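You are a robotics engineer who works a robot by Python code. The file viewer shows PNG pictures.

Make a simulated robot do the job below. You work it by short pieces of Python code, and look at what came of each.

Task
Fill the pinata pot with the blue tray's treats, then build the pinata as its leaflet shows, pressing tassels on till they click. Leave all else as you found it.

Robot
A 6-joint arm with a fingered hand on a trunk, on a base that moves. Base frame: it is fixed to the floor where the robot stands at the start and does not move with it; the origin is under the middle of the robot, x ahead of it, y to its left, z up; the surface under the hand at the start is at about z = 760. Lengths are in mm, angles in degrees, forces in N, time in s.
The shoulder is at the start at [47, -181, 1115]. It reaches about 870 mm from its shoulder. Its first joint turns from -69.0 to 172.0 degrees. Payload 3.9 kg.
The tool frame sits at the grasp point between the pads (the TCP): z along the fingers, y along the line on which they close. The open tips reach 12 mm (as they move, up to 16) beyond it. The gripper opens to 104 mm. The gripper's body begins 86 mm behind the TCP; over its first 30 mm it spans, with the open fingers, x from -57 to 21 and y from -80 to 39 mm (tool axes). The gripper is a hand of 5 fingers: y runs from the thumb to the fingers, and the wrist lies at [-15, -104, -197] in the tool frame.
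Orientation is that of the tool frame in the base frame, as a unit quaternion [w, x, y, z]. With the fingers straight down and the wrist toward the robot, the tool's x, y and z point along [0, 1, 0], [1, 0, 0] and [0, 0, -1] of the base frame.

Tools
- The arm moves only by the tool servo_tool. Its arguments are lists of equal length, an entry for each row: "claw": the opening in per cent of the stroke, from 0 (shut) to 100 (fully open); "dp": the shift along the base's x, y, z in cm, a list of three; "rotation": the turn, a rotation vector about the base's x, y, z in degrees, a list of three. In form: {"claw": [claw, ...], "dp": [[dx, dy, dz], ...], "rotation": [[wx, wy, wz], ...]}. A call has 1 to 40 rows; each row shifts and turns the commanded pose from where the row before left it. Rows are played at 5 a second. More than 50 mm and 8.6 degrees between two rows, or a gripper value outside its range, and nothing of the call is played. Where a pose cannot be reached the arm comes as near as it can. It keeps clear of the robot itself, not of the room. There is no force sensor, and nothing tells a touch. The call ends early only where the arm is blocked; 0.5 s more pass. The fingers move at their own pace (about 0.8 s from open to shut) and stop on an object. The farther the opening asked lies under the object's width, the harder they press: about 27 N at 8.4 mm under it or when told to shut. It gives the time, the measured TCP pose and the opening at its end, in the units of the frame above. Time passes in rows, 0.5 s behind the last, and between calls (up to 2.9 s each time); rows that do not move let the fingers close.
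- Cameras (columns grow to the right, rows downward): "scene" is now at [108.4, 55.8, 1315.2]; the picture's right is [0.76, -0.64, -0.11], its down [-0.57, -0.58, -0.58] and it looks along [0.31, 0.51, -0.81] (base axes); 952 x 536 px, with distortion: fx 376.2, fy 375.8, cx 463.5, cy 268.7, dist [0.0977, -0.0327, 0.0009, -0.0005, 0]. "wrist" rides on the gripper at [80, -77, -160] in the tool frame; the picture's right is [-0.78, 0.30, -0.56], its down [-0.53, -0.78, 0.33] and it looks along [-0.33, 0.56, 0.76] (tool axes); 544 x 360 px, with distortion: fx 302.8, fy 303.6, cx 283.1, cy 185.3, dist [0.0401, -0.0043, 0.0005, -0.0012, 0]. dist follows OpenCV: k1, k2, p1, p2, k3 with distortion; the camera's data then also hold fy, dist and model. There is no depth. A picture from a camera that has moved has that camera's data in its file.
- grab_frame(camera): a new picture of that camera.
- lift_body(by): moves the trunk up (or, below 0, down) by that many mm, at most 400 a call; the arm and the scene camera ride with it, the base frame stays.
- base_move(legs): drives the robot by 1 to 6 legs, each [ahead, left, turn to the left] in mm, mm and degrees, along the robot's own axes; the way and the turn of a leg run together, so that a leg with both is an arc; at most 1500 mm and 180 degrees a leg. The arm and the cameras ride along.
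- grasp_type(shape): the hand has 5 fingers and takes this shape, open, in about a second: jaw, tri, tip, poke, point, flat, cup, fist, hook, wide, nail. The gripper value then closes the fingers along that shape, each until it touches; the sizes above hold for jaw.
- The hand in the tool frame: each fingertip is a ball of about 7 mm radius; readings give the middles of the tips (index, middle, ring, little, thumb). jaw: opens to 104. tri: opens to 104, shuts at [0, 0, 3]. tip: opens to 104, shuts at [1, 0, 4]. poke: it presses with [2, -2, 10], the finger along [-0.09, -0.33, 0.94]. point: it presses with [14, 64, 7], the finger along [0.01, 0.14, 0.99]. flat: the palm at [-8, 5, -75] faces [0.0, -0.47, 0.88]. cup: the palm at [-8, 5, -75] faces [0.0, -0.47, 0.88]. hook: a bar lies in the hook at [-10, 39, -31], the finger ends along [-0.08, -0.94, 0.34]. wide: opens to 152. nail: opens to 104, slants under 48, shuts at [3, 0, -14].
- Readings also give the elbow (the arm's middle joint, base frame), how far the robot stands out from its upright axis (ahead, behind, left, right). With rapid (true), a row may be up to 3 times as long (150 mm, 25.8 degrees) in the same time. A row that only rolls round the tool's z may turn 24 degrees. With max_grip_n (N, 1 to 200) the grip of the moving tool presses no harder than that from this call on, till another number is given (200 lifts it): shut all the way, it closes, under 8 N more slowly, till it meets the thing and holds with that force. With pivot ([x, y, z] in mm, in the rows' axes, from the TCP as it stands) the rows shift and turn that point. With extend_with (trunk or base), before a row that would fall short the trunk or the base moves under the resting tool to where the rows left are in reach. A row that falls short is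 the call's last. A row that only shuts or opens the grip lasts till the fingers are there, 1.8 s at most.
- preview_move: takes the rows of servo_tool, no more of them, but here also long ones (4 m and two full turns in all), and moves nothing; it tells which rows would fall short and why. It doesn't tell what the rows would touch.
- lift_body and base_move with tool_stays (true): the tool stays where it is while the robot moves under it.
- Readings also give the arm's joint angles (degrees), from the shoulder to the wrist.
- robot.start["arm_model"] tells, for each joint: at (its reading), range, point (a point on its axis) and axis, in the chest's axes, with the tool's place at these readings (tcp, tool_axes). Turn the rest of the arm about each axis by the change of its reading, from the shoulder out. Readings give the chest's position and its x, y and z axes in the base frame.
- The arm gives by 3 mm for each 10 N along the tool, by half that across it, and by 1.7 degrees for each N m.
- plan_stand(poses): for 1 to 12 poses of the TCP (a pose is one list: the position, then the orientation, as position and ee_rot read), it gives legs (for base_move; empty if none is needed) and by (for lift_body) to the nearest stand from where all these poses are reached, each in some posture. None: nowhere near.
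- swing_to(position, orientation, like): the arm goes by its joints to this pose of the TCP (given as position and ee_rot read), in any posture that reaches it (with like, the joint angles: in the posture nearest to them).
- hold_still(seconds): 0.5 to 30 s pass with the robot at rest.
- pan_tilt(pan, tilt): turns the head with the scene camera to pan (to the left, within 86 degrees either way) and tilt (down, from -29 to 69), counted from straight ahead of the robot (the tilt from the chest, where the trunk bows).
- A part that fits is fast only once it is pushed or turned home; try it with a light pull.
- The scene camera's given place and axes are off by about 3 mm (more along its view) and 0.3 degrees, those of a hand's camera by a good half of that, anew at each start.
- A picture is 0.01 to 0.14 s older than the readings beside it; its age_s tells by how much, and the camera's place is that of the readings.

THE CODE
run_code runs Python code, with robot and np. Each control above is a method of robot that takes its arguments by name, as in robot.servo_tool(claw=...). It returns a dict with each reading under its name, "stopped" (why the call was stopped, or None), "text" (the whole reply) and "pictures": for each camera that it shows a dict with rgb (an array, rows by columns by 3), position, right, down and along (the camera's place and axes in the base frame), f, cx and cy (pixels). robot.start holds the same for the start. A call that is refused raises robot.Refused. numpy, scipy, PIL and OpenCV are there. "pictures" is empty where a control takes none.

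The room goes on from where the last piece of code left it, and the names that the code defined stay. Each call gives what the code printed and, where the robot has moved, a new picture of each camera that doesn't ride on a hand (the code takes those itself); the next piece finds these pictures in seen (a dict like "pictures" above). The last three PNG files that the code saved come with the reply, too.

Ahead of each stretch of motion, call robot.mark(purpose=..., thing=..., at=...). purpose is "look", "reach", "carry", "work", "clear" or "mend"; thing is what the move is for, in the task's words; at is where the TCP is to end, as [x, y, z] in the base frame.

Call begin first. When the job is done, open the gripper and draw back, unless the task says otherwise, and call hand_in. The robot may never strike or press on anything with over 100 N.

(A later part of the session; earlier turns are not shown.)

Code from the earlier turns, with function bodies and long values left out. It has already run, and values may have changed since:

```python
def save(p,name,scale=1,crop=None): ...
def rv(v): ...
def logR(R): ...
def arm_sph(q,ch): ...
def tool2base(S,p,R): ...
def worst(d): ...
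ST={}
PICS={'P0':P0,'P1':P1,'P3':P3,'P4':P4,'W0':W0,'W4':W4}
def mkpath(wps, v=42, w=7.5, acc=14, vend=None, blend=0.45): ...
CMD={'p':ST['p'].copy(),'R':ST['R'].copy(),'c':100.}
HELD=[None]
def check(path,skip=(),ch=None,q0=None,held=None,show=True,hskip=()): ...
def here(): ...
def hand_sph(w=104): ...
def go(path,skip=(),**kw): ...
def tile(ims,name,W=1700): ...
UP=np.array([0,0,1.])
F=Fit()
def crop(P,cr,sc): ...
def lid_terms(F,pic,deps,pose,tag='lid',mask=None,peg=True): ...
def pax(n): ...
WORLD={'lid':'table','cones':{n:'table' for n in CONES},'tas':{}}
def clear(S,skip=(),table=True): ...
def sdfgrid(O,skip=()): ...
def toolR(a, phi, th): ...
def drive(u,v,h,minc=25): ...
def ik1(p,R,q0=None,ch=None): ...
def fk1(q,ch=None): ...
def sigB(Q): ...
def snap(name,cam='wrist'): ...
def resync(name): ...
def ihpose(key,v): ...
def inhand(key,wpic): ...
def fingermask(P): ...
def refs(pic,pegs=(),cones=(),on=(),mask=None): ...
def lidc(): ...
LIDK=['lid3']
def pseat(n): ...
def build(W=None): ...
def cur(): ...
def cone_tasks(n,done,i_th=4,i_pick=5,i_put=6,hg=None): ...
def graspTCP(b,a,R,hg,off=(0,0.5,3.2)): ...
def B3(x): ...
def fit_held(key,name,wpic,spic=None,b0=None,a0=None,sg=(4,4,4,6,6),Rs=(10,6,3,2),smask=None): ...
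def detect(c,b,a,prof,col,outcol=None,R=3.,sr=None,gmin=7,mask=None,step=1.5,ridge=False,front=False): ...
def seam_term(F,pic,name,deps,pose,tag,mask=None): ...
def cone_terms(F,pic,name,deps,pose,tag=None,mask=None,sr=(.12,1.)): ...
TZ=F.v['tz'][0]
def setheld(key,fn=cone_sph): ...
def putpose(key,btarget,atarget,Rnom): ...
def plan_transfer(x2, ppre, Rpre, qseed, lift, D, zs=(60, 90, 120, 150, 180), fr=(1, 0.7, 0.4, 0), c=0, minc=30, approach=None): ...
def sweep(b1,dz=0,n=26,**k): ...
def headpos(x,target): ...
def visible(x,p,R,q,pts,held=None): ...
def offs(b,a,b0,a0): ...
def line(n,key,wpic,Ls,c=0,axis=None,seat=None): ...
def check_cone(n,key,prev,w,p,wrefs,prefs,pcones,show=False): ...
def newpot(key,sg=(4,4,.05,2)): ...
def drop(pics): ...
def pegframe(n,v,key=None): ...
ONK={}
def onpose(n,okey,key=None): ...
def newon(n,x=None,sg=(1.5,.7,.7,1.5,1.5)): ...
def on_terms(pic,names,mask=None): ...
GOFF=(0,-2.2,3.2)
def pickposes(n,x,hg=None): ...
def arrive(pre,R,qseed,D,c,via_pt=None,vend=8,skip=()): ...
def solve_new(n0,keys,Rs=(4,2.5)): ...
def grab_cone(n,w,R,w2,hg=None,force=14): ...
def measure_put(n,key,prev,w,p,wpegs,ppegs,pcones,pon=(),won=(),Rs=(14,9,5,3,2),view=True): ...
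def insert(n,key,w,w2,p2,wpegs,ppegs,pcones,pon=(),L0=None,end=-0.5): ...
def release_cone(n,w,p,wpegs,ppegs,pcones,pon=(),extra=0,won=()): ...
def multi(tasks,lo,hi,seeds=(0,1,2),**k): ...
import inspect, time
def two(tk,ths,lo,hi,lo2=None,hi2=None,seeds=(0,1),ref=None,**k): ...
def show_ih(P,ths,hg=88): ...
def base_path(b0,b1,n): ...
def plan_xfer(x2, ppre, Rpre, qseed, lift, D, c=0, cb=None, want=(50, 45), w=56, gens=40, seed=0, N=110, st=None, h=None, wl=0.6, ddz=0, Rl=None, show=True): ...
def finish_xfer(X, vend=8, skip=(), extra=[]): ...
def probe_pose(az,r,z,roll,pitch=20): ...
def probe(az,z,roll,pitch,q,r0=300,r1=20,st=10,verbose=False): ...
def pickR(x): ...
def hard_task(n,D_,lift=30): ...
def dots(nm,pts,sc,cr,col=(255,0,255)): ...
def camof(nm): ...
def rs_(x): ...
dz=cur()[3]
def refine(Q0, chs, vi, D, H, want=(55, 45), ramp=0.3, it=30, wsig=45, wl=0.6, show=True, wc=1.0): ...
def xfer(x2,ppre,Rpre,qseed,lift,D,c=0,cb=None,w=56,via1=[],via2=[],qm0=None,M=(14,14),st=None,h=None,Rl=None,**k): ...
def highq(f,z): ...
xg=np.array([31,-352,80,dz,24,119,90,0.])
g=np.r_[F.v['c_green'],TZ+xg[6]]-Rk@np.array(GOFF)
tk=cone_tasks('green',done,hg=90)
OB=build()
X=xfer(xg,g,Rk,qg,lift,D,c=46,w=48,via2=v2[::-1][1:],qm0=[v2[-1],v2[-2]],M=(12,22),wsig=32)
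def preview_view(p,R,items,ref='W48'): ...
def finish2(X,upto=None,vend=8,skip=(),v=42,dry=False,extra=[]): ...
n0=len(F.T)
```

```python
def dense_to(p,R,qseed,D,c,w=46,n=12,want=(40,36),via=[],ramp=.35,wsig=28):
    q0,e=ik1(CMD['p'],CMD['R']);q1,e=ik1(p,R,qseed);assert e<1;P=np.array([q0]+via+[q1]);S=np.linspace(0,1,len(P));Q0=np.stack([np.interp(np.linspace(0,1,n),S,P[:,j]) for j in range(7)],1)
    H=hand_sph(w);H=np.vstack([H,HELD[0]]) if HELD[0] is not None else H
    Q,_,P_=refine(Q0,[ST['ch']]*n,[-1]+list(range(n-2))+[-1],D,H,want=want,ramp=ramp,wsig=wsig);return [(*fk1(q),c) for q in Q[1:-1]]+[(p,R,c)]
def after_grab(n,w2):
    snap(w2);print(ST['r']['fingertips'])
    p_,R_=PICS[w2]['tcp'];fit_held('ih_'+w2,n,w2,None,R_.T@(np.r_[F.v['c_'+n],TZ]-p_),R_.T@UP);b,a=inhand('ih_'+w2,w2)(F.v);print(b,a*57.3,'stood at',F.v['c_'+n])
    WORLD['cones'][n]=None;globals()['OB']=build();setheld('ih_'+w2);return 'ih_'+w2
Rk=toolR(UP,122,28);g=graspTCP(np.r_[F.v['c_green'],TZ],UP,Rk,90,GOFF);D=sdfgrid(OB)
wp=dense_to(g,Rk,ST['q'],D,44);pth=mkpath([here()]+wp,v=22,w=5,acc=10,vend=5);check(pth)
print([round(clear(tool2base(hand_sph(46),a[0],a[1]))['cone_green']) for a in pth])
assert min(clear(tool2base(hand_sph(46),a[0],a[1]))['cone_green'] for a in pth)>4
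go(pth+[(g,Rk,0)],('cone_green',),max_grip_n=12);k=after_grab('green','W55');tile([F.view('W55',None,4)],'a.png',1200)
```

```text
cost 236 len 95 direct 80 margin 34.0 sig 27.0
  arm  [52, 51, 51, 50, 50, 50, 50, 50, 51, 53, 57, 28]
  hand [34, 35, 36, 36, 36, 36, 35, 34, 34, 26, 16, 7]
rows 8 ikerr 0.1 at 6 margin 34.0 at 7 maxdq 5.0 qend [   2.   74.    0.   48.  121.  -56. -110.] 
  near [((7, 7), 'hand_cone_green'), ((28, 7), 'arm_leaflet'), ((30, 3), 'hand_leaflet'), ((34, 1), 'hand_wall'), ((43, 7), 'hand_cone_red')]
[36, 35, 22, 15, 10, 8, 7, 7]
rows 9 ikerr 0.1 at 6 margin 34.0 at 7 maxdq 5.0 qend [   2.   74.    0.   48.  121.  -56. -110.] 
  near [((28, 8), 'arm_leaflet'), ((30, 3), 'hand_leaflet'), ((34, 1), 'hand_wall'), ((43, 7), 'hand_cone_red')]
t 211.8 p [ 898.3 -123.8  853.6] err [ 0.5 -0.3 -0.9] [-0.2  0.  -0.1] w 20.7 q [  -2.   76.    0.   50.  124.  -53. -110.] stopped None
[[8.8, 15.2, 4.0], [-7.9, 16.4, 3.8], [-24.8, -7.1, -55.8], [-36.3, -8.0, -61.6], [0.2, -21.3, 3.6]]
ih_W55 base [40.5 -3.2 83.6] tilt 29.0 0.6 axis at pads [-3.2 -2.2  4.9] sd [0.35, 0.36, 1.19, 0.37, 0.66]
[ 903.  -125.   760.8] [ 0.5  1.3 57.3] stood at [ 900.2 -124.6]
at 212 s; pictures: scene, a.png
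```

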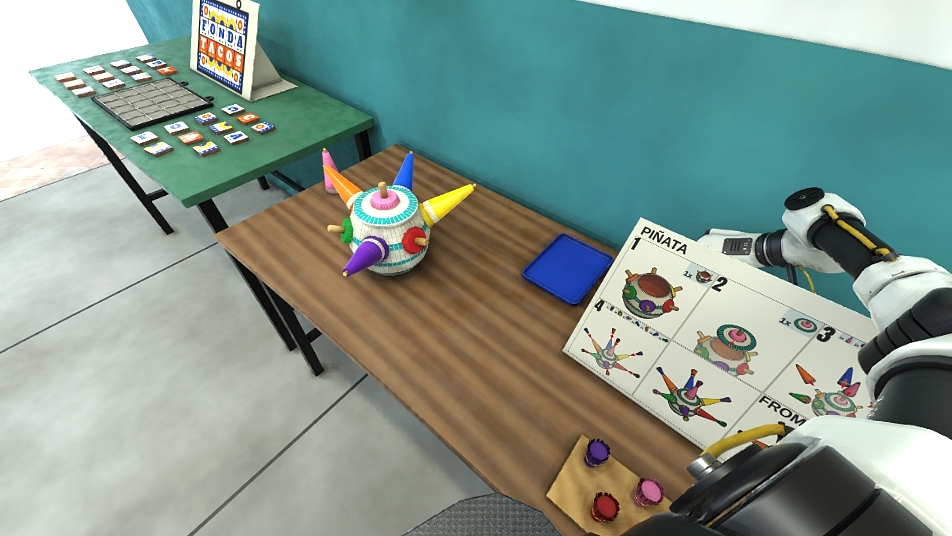

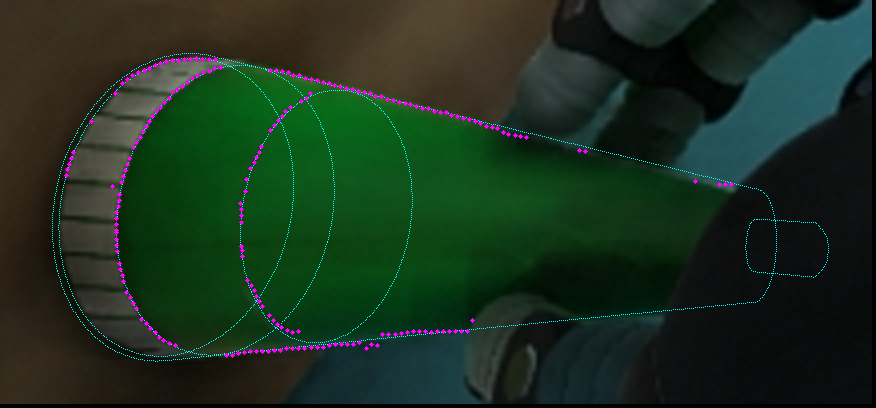

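```python
D=sdfgrid(OB);a=pax('green');Xin=X;cands=[]
for (hlo,hhi,ulo) in ((85,100,-400),(60,80,-400),(35,60,-400)):
    b=multi([tk[1]],[ulo,0,hlo,dz,29,0,-180],[20,900,hhi,dz,29,0,180],seeds=(0,1),ref=(cur(),Xin['qm']),wd=.004)
    pp,Rp=putpose(k,pseat('green')+a*60,a,toolR(a,b[0][6],29))
    v1=[q for q in Xin['Q2'][::-1][2:12:3]]
    try: cands.append((xfer(b[0],pp,Rp,b[2][1][0],[0,0,18],D,w=24,via1=v1,qm0=[Xin['Q2'][6],highq(.5,1080)],M=(26,14),wsig=32),b))
    except AssertionError as e: print(e)
```

```text
alts [([-398, 143, 88, 110, 29, 0, -12], np.float64(25.5))]
x [-400.0, 89.0, 94.0, 110.0, 29.0, 0.0, -12.0] score 25.5
     q [-6, 59, 0, 89, 22, -68, -77] margin,arm,hand (36.0, 90.0, 50.0)
     q [1, 53, 0, 96, 16, -80, -78] margin,arm,hand (35.0, 90.0, 108.0)
cost 1091 len 1121 direct 897 margin 21.0 sig 31.0
  arm  [46, 50, 52, 55, 57, 56, 54, 54, 54, 55, 57, 59, 62, 66, 70, 74, 79, 85, 90, 90, 90, 90, 90, 90, 90, 90, 90, 90, 90, 90, 90, 90, 90, 90, 90, 90, 90, 90, 90, 90, 90, 90, 90, 90, 90, 90, 90, 90, 90, 90, 90, 90]
  hand [8, 13, 17, 21, 25, 31, 39, 41, 42, 43, 44, 45, 45, 45, 45, 45, 45, 45, 46, 46, 47, 48, 49, 51, 52, 54, 42, 51, 52, 85, 111, 111, 111, 96, 58, 41, 41, 56, 86, 79, 72, 65, 59, 53, 47, 41, 36, 32, 27, 23, 19, 15]
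  ql [  -3.   78.    0.   50.  127.  -54. -109.] qm [ 25.  73.   0.  87.  61. -94. -77.] qp [  4.  56.   0.  97.  19. -79. -76.] 
  mid [ 847.7  -63.6 1056.4] after [ 234.   438.  1056.4]
  alts [([-400, 233, 78, 110, 29, 0, -8], np.float64(25.4))]
x [-400.0, 227.0, 79.0, 110.0, 29.0, 0.0, -10.0] score 25.5
     q [-7, 57, 0, 98, 24, -68, -87] margin,arm,hand (38.0, 90.0, 50.0)
     q [-3, 51, 0, 107, 18, -80, -87] margin,arm,hand (35.0, 90.0, 108.0)
cost 1070 len 1081 direct 897 margin 24.0 sig 31.0
  arm  [46, 50, 53, 55, 58, 56, 55, 54, 55, 56, 59, 62, 65, 70, 74, 80, 86, 90, 90, 90, 90, 90, 90, 90, 90, 90, 90, 90, 90, 90, 90, 90, 90, 90, 90, 90, 90, 90, 90, 90, 90, 90, 90, 90, 90, 90, 90, 90, 90, 90, 90, 90]
  hand [8, 13, 18, 22, 27, 34, 40, 41, 42, 43, 44, 45, 45, 46, 46, 47, 48, 49, 48, 47, 47, 46, 45, 45, 45, 44, 43, 46, 59, 93, 111, 111, 111, 98, 65, 45, 39, 47, 69, 66, 64, 60, 55, 50, 46, 41, 37, 33, 29, 24, 19, 15]
  ql [  -3.   78.    0.   50.  127.  -54. -109.] qm [ 23.  74.   0.  92.  66. -91. -81.] qp [ -0.  55.   0. 108.  21. -79. -85.] 
  mid [ 820.8  -33.5 1057.2] after [ 267.   426.8 1057.2]
  alts [([-400, 449, 57, 110, 29, 0, 0], np.float64(24.6))]
x [-399.0, 443.0, 58.0, 110.0, 29.0, 0.0, -1.0] score 24.6
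     q [1, 53, 0, 98, 34, -71, -119] margin,arm,hand (44.0, 90.0, 49.0)
     q [-3, 54, 0, 112, 32, -78, -109] margin,arm,hand (32.0, 90.0, 108.0)
cost 1054 len 1057 direct 897 margin 32.0 sig 31.0
  arm  [46, 50, 53, 56, 59, 58, 57, 56, 57, 58, 59, 62, 65, 69, 73, 78, 84, 89, 90, 90, 90, 90, 90, 90, 90, 90, 90, 90, 90, 90, 90, 90, 90, 90, 90, 90, 90, 90, 90, 90, 90, 90, 90, 90, 90, 90, 90, 90, 90, 90, 90, 90]
  hand [8, 14, 19, 24, 29, 35, 41, 42, 43, 44, 45, 45, 45, 45, 45, 45, 45, 45, 44, 45, 45, 45, 44, 44, 44, 44, 50, 73, 84, 111, 111, 111, 111, 102, 77, 53, 43, 43, 51, 49, 47, 46, 46, 47, 47, 44, 39, 35, 30, 25, 20, 15]
  ql [  -3.   78.    0.   50.  127.  -54. -109.] qm [  21.   76.    0.   90.   75.  -80. -103.] qp [  -0.   58.    0.  112.   35.  -76. -107.] 
  mid [ 816.3    7.9 1055.2] after [ 290.1  397.  1055.2]
at 212 s; pictures: none, as the robot has not moved
```

```python
s0=pseat('green')
for X_,b in cands:
    print(visible(b[0],X_['ppre'],X_['Rpre'],X_['qp'],[s0+a*L for L in (10,33,60,80,110)]))
    X_['p1']=mkpath(X_['w1'],v=34,w=7,acc=8);check(X_['p1']);sweep(B3(b[0]),n=60,state=(*fk1(X_['qm']),X_['qm'],ST['ch'],ST['b']))
```

```text
[7, 5, 2, -2, -8]
rows 12 ikerr 0.0 at 3 margin 21.0 at 11 maxdq 10.0 qend [ 25.  73.   0.  87.  61. -94. -77.] 
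  near [((-5, 0), 'held_table'), ((28, 1), 'hand_leaflet'), ((34, 0), 'arm_leaflet'), ((39, 3), 'held_wall')]
sweep ('peg_pink', 35) legs -3 max u 40
[3, 2, -5, -9, -14]
rows 13 ikerr 0.0 at 3 margin 24.0 at 12 maxdq 8.0 qend [ 23.  74.   0.  92.  66. -91. -81.] 
  near [((-5, 0), 'held_table'), ((28, 1), 'hand_leaflet'), ((33, 0), 'arm_leaflet'), ((39, 3), 'held_wall')]
sweep ('leaflet', 37) legs -3 max u 40
[-29, -34, -39, -37, -30]
rows 14 ikerr 0.1 at 4 margin 35.0 at 0 maxdq 6.0 qend [  21.   76.    0.   90.   75.  -80. -103.] 
  near [((-5, 0), 'held_table'), ((28, 1), 'hand_leaflet'), ((33, 0), 'arm_leaflet'), ((39, 3), 'held_wall')]
sweep ('leaflet', 42) legs -3 max u 40
at 212 s; pictures: none, as the robot has not moved
```

```python
X,b2=cands[0]
robot.mark(purpose='carry',thing='green cone',at=X['ppre'].tolist())
go(X['p1']);snap('W56');snap('P36','scene')
fit_held('ih_W56','green','W56',None,*ihpose(k,F.v),sg=(6,6,6,8,8));setheld('ih_W56')
tile([F.view('W56',None,3)],'a.png',1200)
sweep(B3(b2[0]),n=60)
```

```text
rows 12 ikerr 0.0 at 3 margin 21.0 at 11 maxdq 10.0 qend [ 25.  73.   0.  87.  61. -94. -77.] 
  near [((-5, 0), 'held_table'), ((28, 1), 'hand_leaflet'), ((34, 0), 'arm_leaflet'), ((39, 3), 'held_wall')]
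t 215.3 p [ 848.7  -63.8 1055.3] err [ 1.  -0.2 -1.1] [-0.3 -0.1  0.1] w 19.3 q [ 23.  75.   0.  88.  63. -93. -76.] stopped None
ih_W56 base [35.9  0.5 85.2] tilt 23.8 -1.6 axis at pads [-0.2 -2.   3.4] sd [0.48, 0.4, 1.34, 0.4, 0.81]
sweep ('peg_pink', 31) legs -3 max u 40
at 215 s; pictures: scene, a.png
```

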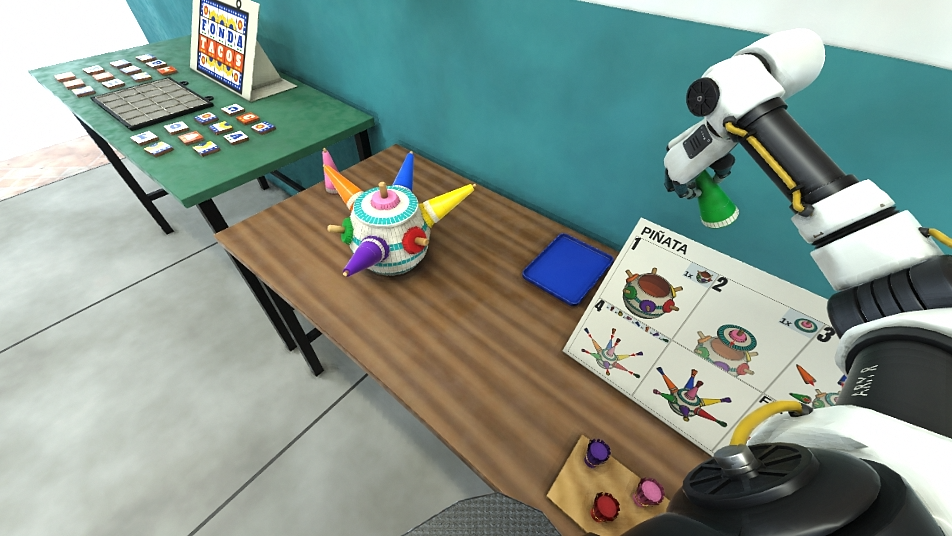

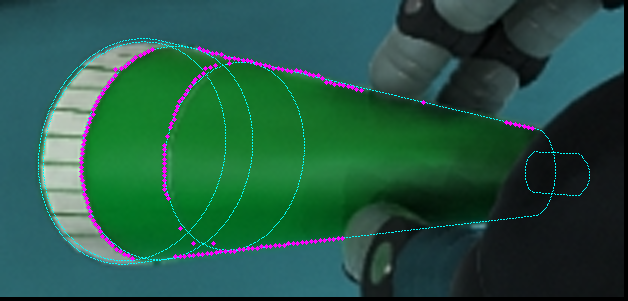

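```python
drive(*b2[0][:3],minc=28)
k='ih_W56';ppre,Rpre=putpose(k,pseat('green')+a*60,a,X['Rpre'])
X2=xfer(None,ppre,Rpre,X['qp'],[0,0,0],D,w=24,M=(6,6))
go(X2['p1']);snap('W57');snap('P37','scene')
measure_put('green','ih_W57',k,'W57','P37',['green'],['red'],['pink'],['yellow','blue','purple'],Rs=(8,5,3,2),view=False)
tile([F.view('W57',['held','peg'],4),F.view('P37',['held','peg','on'],7)],'a.png',1500)
```

```text
sweep ('peg_pink', 31) legs -3 max u 40
base [-414.4   -2.4   93.6] uv [-404.6   89.5] p [ 236.8  438.2 1055.5] stopped None t 219.2 out [461.0, 326.0, 284.0, 705.0]
cost 211 len 122 direct 121 margin 21.0 sig 34.0
  arm  [90, 90, 90, 90, 90, 90, 90, 90, 90, 90, 90, 90]
  hand [83, 75, 67, 59, 53, 46, 40, 34, 29, 24, 19, 15]
  ql [ 25.  72.   0.  87.  60. -94. -77.] qm [ 13.  48.   0.  92.  11. -86. -81.] qp [ 13.  48.   0.  92.  11. -86. -81.] 
  mid [210.9 451.2 937.9] after [223.  452.1 992.3]
rows 8 ikerr 0.1 at 7 margin 21.0 at 0 maxdq 11.0 qend [ 13.  48.   0.  92.  11. -86. -81.] 
  near [((15, 7), 'held_peg_green')]
t 221.2 p [212.6 449.7 937.6] err [ 1.7 -1.5 -0.3] [-0.1 -0.   0.3] w 19.1 q [ 11.  49.   0.  93.  13. -87. -80.] stopped None
ih_W57 base [34.2 -1.4 83. ] tilt 22.9 -1.5 axis at pads [ 0.5 -3.7  3.1] sd [0.37, 0.3, 0.95, 0.31, 0.62]
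W57 [0.29, -0.51, 0.19, -0.07, -0.04, -0.02] +- [0.43, 0.4, 0.53, 0.08, 0.08, 0.09]
P37 [0.23, -0.08, 0.05, 0.01, 0.01, 0.02] +- [0.51, 0.51, 0.51, 0.05, 0.03, 0.06]
pot_W52 [437.53, 379.16, 829.61, 222.15] +- [0.51, 0.38, 0.05, 0.09]
along 61.1 side 0.0 vert 1.1 | tilt side -0.9 vert -0.3
at 221 s; pictures: scene, a.png
```

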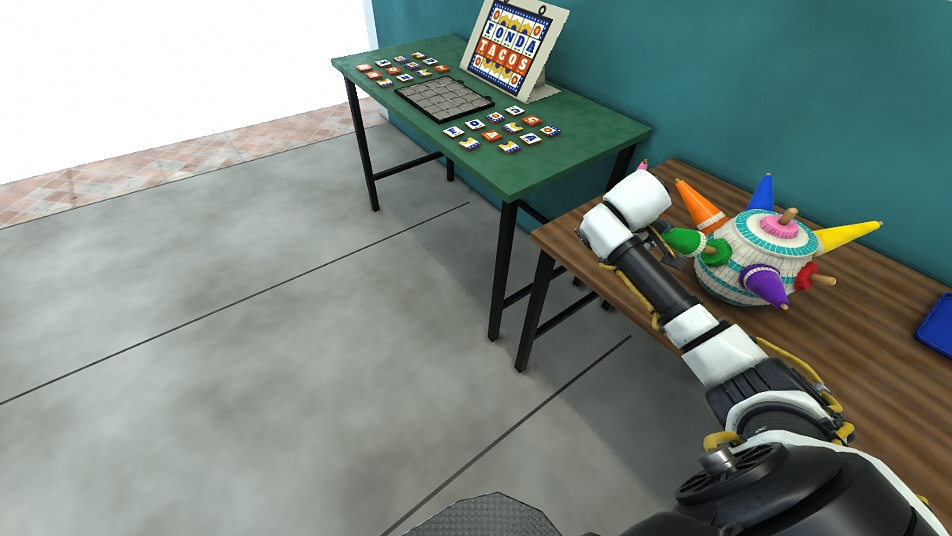

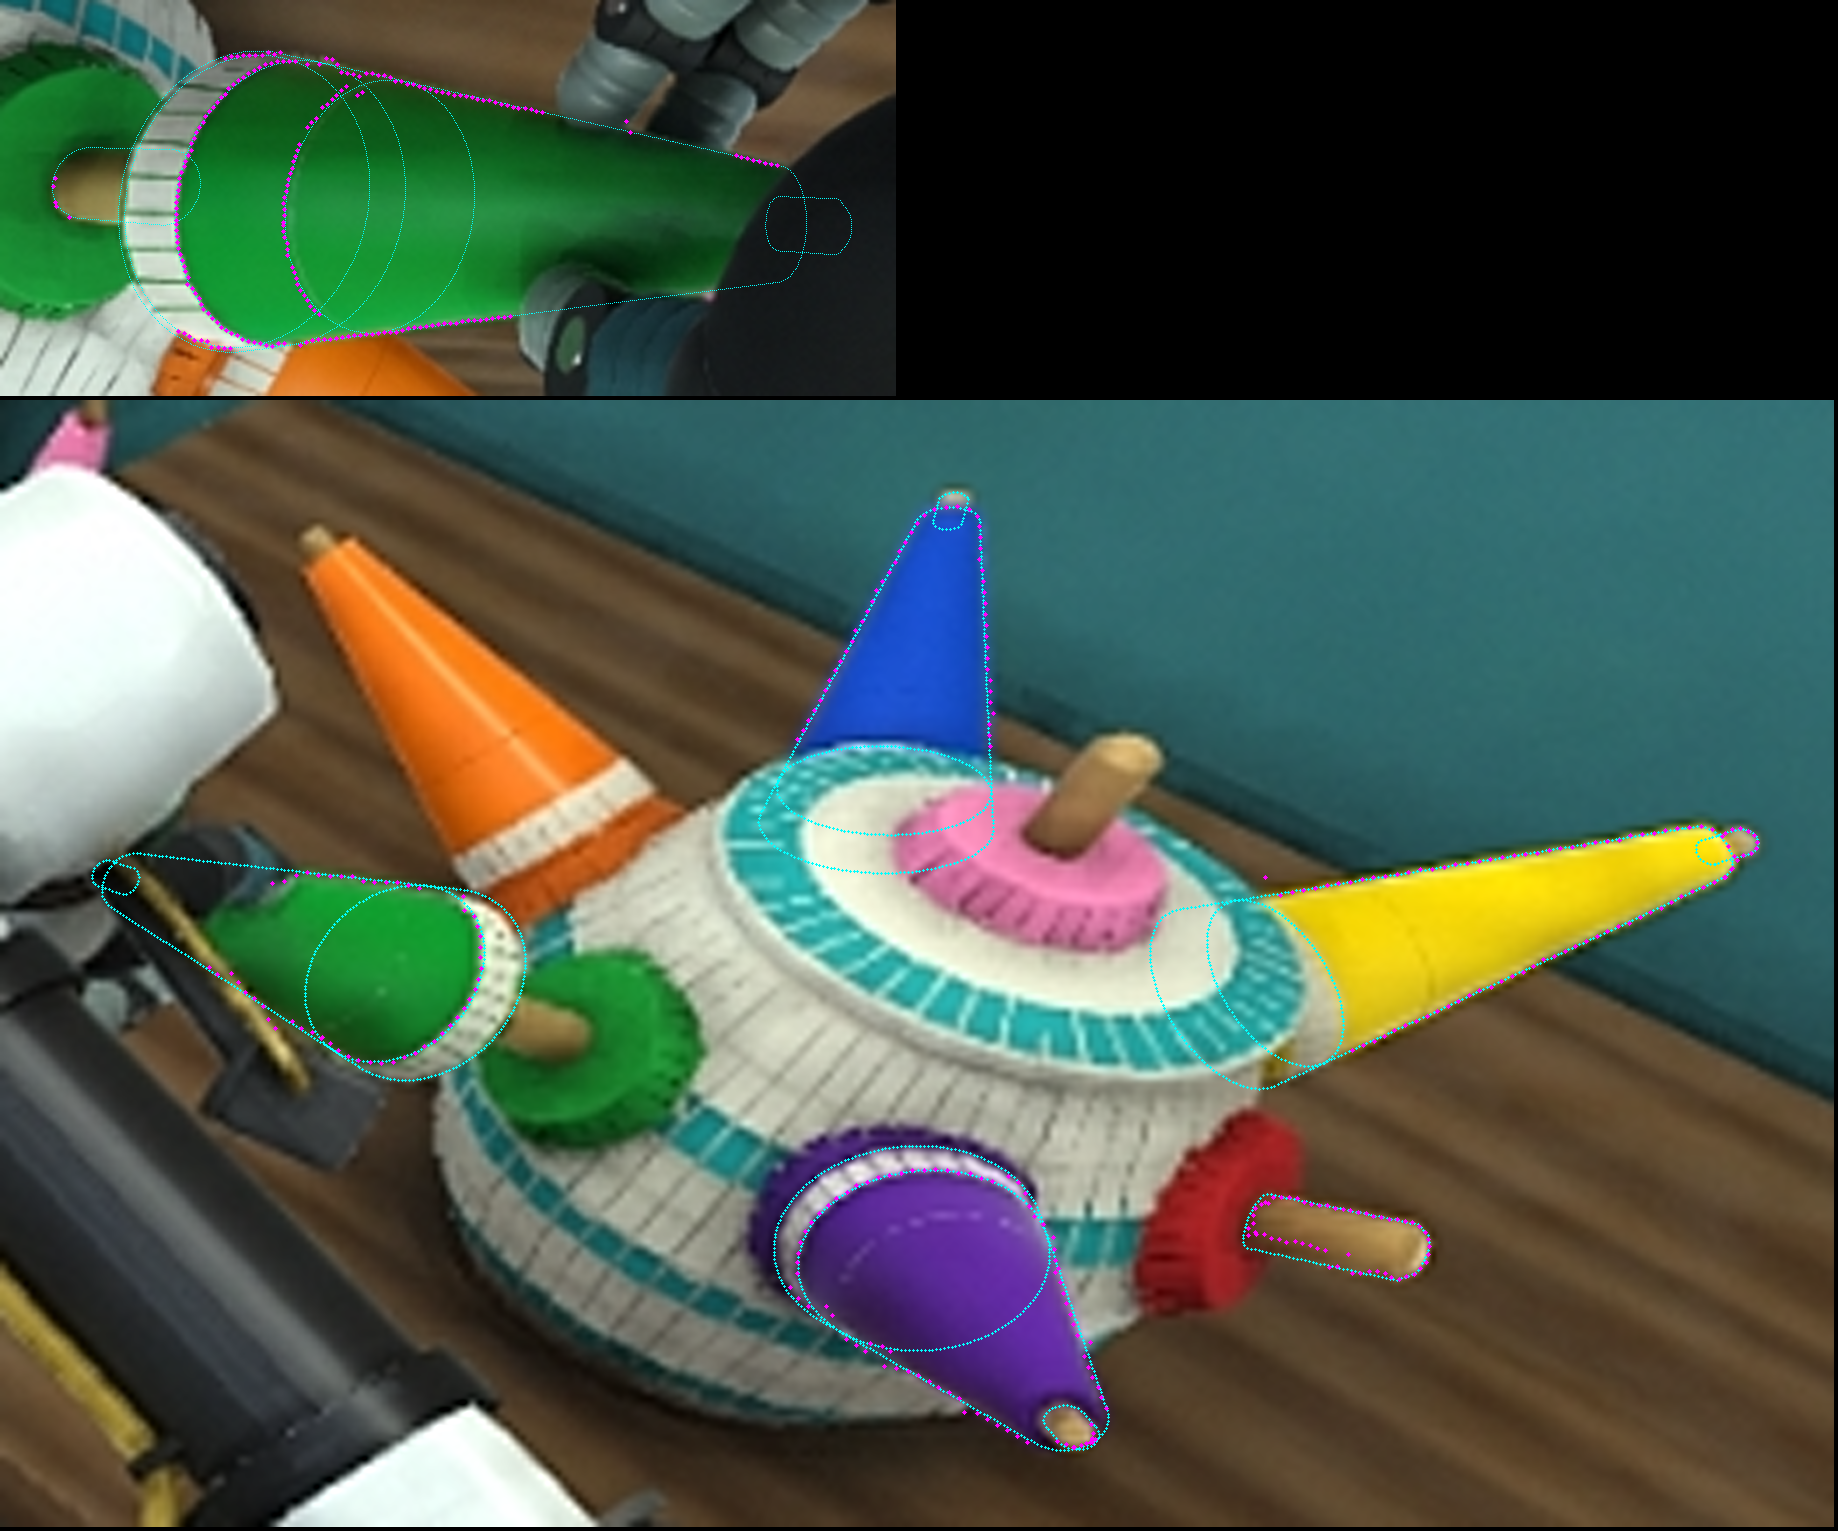

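```python
k2=insert('green','ih_W57','W57','W58','P38',[],['red'],[],['yellow','blue','purple','orange'],end=-1.0)
tile([crop(PICS['W58'],(20,150,360,360),4),crop(PICS['P38'],(640,160,900,320),5)],'a.png',1500)
```

```text
true tcp [212.1 449.9 936.9] cmd [210.9 451.2 937.9] [-0.1  0.1  0.3]
rows 12 ikerr 0.1 at 1 margin 30.0 at 0 maxdq 3.0 qend [  9.  53.   0.  83.  17. -76. -81.] 
  near []
t 224.1 p [263.2 435.  912.4] err [-2.5  0.9  2.4] [-0.2 -0.2 -0.3] w 19.8 q [  8.  54.   0.  85.  17. -77. -80.] stopped None
ih_W58 base [32.3  0.1 83.3] tilt 21.1 -2.4 axis at pads [ 1.3 -3.6  2.9] sd [0.38, 0.37, 1.09, 0.28, 0.56]
W58 [-0.22, -0.09, -0.06, -0.01, 0.02, -0.01] +- [0.44, 0.39, 0.54, 0.08, 0.08, 0.09]
P38 [0.26, -0.01, -0.14, -0.01, 0.01, 0.01] +- [0.49, 0.49, 0.51, 0.04, 0.03, 0.04]
along 2.9 side 1.4 vert 0.3 | tilt side -1.8 vert 0.4 tcp err along 3.2
at 224 s; pictures: scene, a.png
```

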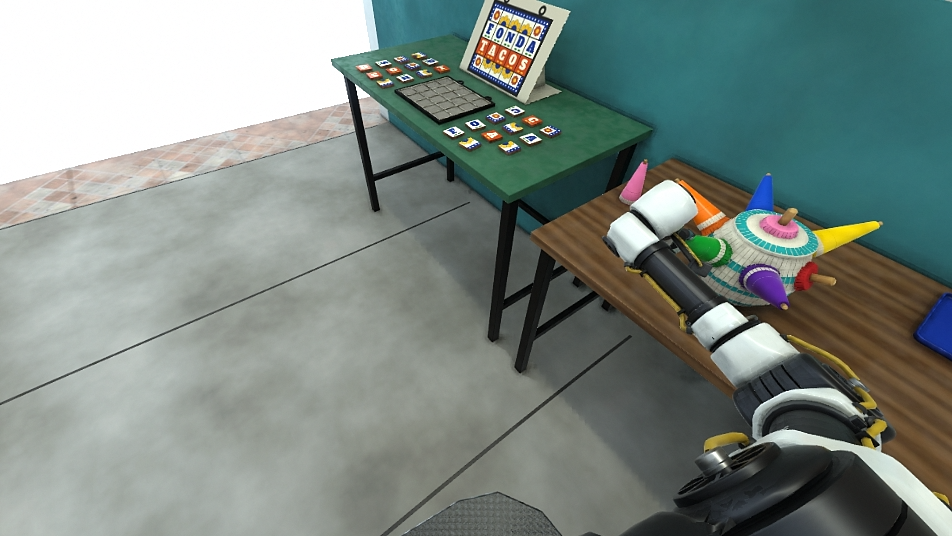

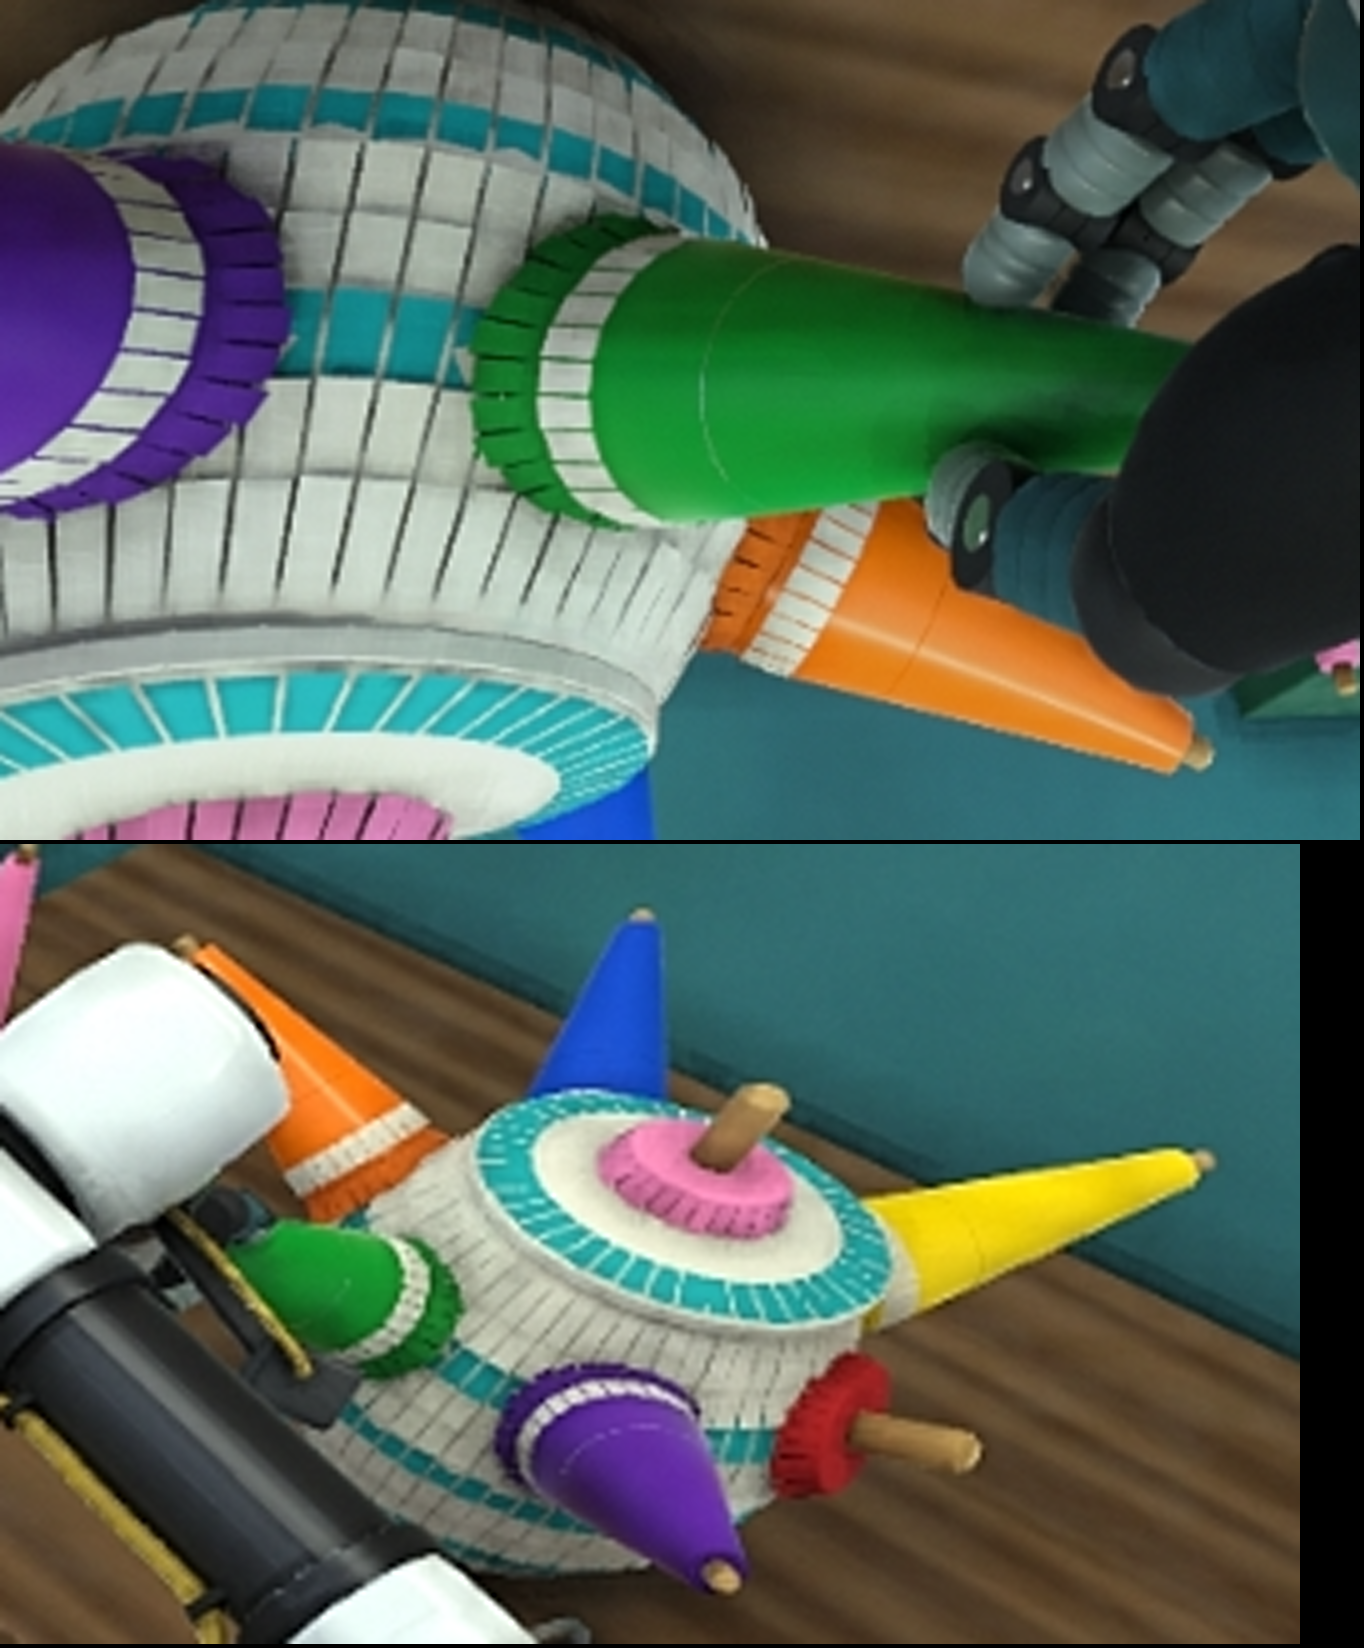

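```python
release_cone('green','W59','P39',[],['red'],[],['yellow','blue','purple'],extra=0,won=['purple','orange'])
F.show(*ONK.values());done=['orange','yellow','blue','purple','green']
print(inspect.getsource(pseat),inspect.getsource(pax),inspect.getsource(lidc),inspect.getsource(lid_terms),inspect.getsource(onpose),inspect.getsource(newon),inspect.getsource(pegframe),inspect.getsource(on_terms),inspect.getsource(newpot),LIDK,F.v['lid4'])
```

```text
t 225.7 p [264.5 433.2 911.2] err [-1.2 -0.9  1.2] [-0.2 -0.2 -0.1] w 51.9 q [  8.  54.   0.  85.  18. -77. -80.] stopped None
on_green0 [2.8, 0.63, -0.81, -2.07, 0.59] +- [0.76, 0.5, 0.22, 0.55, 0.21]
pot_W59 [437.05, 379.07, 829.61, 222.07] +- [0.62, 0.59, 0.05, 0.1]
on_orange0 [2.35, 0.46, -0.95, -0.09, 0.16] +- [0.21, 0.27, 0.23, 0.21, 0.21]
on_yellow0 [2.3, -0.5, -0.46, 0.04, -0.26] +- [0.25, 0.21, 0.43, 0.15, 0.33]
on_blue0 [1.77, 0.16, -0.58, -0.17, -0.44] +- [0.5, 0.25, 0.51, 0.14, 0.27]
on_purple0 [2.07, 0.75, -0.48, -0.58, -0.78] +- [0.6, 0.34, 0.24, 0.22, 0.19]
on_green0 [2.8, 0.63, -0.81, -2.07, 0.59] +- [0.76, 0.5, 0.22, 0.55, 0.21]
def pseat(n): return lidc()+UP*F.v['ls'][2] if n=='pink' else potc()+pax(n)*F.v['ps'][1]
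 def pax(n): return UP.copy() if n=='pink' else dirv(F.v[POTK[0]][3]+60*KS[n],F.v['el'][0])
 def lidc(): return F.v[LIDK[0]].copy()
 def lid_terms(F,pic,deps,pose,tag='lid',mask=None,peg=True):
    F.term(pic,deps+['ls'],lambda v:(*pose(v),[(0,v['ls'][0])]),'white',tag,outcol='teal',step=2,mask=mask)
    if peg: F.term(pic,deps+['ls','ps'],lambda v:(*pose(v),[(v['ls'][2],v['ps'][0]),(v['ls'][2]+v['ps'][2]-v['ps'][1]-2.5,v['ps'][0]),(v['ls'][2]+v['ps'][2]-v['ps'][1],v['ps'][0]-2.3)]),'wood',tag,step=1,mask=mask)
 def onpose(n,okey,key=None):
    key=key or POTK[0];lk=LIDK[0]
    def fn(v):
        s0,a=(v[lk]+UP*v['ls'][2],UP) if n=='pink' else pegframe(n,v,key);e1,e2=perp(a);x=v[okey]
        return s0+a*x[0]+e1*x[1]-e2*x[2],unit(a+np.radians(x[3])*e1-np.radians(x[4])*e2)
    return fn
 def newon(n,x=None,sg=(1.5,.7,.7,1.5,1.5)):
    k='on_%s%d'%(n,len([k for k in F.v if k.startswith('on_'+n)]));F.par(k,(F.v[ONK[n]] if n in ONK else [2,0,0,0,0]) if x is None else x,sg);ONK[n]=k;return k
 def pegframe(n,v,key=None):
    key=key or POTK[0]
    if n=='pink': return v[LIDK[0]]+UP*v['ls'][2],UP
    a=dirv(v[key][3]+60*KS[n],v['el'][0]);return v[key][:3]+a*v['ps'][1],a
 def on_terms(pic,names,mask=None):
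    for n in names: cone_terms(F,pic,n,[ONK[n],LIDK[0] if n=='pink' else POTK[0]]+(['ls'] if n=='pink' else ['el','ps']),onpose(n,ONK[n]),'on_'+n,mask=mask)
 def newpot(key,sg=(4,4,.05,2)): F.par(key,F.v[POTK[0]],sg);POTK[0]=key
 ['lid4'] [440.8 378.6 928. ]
at 226 s; pictures: scene, a.png
```

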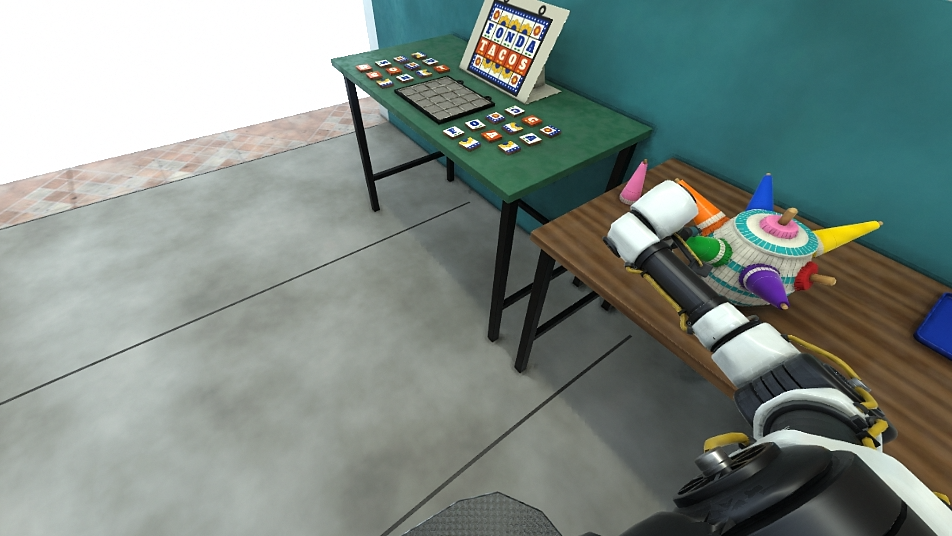

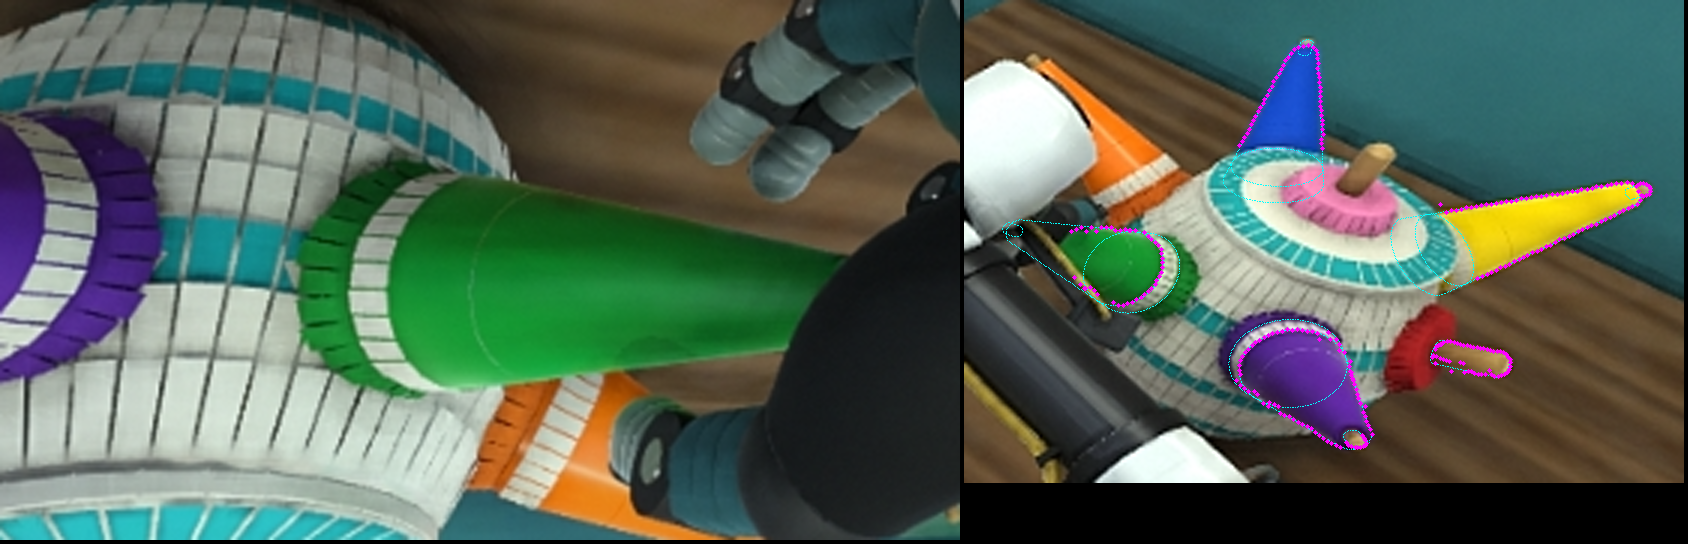

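```python
tk=cone_tasks('pink',done);print(cur(),ST['q']);oK={}
for th in ((15,40),(40,75)):
    oK[th]=multi(tk,[-300,100,0,dz,th[0],-60,-60],[15,800,110,dz,th[1],180,180],seeds=(0,1,2),ref=(cur(),ST['q']),pen=lambda x:0.03*abs(x[5]-x[6]))
```

```text
[-404.6   89.5   93.6  110.2] [  7.9  54.    0.   85.1  17.5 -77.  -80.1]
  alts [([-208, 458, 59, 110, 25, 80, -12], np.float64(19.7)), ([-140, 736, 45, 110, 24, 54, -44], np.float64(17.8))]
x [-217.0, 533.0, 56.0, 110.0, 34.0, 82.0, -10.0] score 19.7
     q [36, 25, 0, 57, 22, -49, -52] margin,arm,hand (31.0, 72.0, 60.0)
     q [38, 27, 0, 68, 22, -62, -48] margin,arm,hand (33.0, 90.0, 107.0)
     q [-35, 111, 0, 90, 63, -77, 74] margin,arm,hand (31.0, 90.0, 48.0)
     q [-25, 112, 0, 90, 65, -84, 67] margin,arm,hand (31.0, 90.0, 108.0)
  alts [([-202, 645, 49, 110, 41, 81, -4], np.float64(19.3)), ([-182, 569, 50, 110, 41, 91, -5], np.float64(19.0))]
x [-199.0, 626.0, 50.0, 110.0, 47.0, 88.0, 5.0] score 19.6
     q [23, 27, 0, 72, 27, -42, -64] margin,arm,hand (33.0, 66.0, 58.0)
     q [25, 31, 0, 83, 27, -55, -58] margin,arm,hand (37.0, 90.0, 104.0)
     q [-31, 101, 0, 94, 40, -77, 56] margin,arm,hand (31.0, 90.0, 47.0)
     q [-18, 99, 0, 95, 41, -84, 45] margin,arm,hand (27.0, 90.0, 108.0)
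at 226 s; pictures: none, as the robot has not moved
```

```python
oK2=two(tk,(30,50),[-300,-200,0,dz,0,-60,-60],[15,800,115,dz,0,180,180],seeds=(0,1),wd=.012)
```

```text
== theta 30
  alts [([-199, 271, 92, 110, 30, 91, 152], np.float64(25.1))]
x [-187.0, 240.0, 93.0, 110.0, 30.0, 96.0, 173.0] score 25.3
     q [26, 46, 0, 51, 36, -44, -39] margin,arm,hand (33.0, 55.0, 50.0)
     q [25, 53, 0, 64, 38, -55, -32] margin,arm,hand (39.0, 90.0, 107.0)
  alts [([-286, 156, 72, 110, 30, -52, 85], np.float64(26.5))]
x [-280.0, 173.0, 71.0, 110.0, 30.0, 150.0, 80.0] score 26.5
     q [19, 61, 0, 90, 43, -69, -19] margin,arm,hand (35.0, 90.0, 49.0)
     q [30, 60, 0, 90, 43, -79, -23] margin,arm,hand (35.0, 90.0, 108.0)
== theta 50
  alts [([-234, 353, 92, 110, 50, 68, 70], np.float64(24.3))]
x [-209.0, 285.0, 94.0, 110.0, 50.0, 74.0, 79.0] score 24.6
     q [22, 40, 0, 47, -18, -41, 5] margin,arm,hand (33.0, 56.0, 55.0)
     q [20, 46, 0, 64, -6, -56, -3] margin,arm,hand (47.0, 68.0, 107.0)
  alts [([-300, 251, 69, 110, 50, 180, 58], np.float64(26.4))]
x [-297.0, 241.0, 69.0, 110.0, 50.0, -28.0, 59.0] score 26.4
     q [16, 51, 0, 90, 3, -73, -8] margin,arm,hand (42.0, 90.0, 47.0)
     q [24, 53, 0, 92, 7, -81, -14] margin,arm,hand (34.0, 90.0, 107.0)
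at 226 s; pictures: none, as the robot has not moved
```

```python
b1,b2=oK2[30];g,Rk,pre=pickposes('pink',b1[0]);OB=build();D=sdfgrid(OB)
X=xfer(b1[0],pre,Rk,b1[2][1][0],pax('green')*52,D,c=52,cb=54,qm0=[highq(0,950),highq(.5,1020),highq(1,1020)])
check(X['p1']);sweep(B3(b1[0]),n=60,state=(*fk1(X['qm']),X['qm'],ST['ch'],ST['b']));print(X['P'].round().astype(int).tolist()[::3])
```

```text
cost 559 len 385 direct 350 margin 30.0 sig 77.0
  arm  [90, 90, 90, 90, 90, 90, 90, 90, 90, 90, 90, 90, 90, 90, 90, 90, 90, 90, 90, 90, 90, 90, 90, 90, 90, 90, 84, 84, 85, 85, 85, 86, 86, 87, 87, 87, 87, 88, 88, 88]
  hand [22, 27, 32, 38, 42, 44, 45, 45, 45, 45, 45, 45, 45, 45, 58, 73, 89, 96, 81, 67, 55, 47, 45, 51, 61, 75, 65, 63, 62, 60, 59, 57, 56, 55, 54, 53, 51, 48, 44, 41]
  ql [ 13.  49.   0.  90.  13. -85. -82.] qm [ 25.  51.   0.  79.  26. -73. -52.] qp [ 26.  53.   0.  69.  36. -56. -27.] 
  mid [226.4 514.5 954.9] after [406.6 708.  954.9]
rows 11 ikerr 0.1 at 9 margin 30.0 at 3 maxdq 5.0 qend [ 25.  51.   0.  79.  26. -73. -52.] 
  near [((9, 0), 'hand_cone_green')]
sweep ('cone_green', 45) legs 253 max u -187
[[221, 449, 932], [211, 472, 950], [213, 488, 958], [219, 500, 958], [224, 511, 956], [254, 544, 955], [296, 589, 955], [337, 634, 955], [379, 678, 955], [408, 710, 953], [413, 716, 946], [417, 722, 940], [421, 727, 934], [426, 733, 928]]
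at 226 s; pictures: none, as the robot has not moved
```

```python
go(X['p1']);robot.mark(purpose='reach',thing='pink cone',at=g.tolist());drive(*b1[0][:3],minc=35);finish2(X)
snap('W60');snap('P40','scene')
n0=len(F.T);print(F.v['c_pink']);refs('W60',[],['pink'],mask=fingermask(PICS['W60']));solve_new(n0,['W60','c_pink'],(8,4,2.5));F.show('c_pink','W60')
tile([F.view('W60',None,4)],'a.png',1500);del F.T[n0:];save(PICS['W60'],'w.png',2)
```

```text
rows 11 ikerr 0.1 at 9 margin 30.0 at 3 maxdq 5.0 qend [ 25.  51.   0.  79.  26. -73. -52.] 
  near [((9, 0), 'hand_cone_green')]
t 228.5 p [226.8 514.2 957.5] err [ 0.4 -0.3  2.6] [ 0.1  0.3 -0.2] w 53.5 q [ 24.  52.   0.  81.  27. -74. -51.] stopped None
sweep ('cone_green', 46) legs 253 max u -187
base [-234.2  193.    93.7] uv [-185.6  240.1] p [405.3 710.3 956.3] stopped None t 231.0 out [543.0, 326.0, 288.0, 698.0]
rows 9 ikerr 0.1 at 7 margin 43.0 at 0 maxdq 5.0 qend [ 25.  53.   0.  70.  36. -55. -27.] 
  near [((41, 8), 'hand_cone_pink')]
t 233.2 p [425.7 732.7 928.2] err [-0.  -0.   0.5] [0.1 0.1 0.1] w 55.1 q [ 24.  54.   0.  72.  36. -56. -25.] stopped None
[444.9 732.6]
c_pink [443.86, 732.72] +- [0.78, 0.71]
W60 [-0.14, 0.0, 0.08, -0.01, -0.0, -0.01] +- [0.43, 0.55, 0.51, 0.08, 0.09, 0.07]
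at 233 s; pictures: scene, a.png, w.png
```

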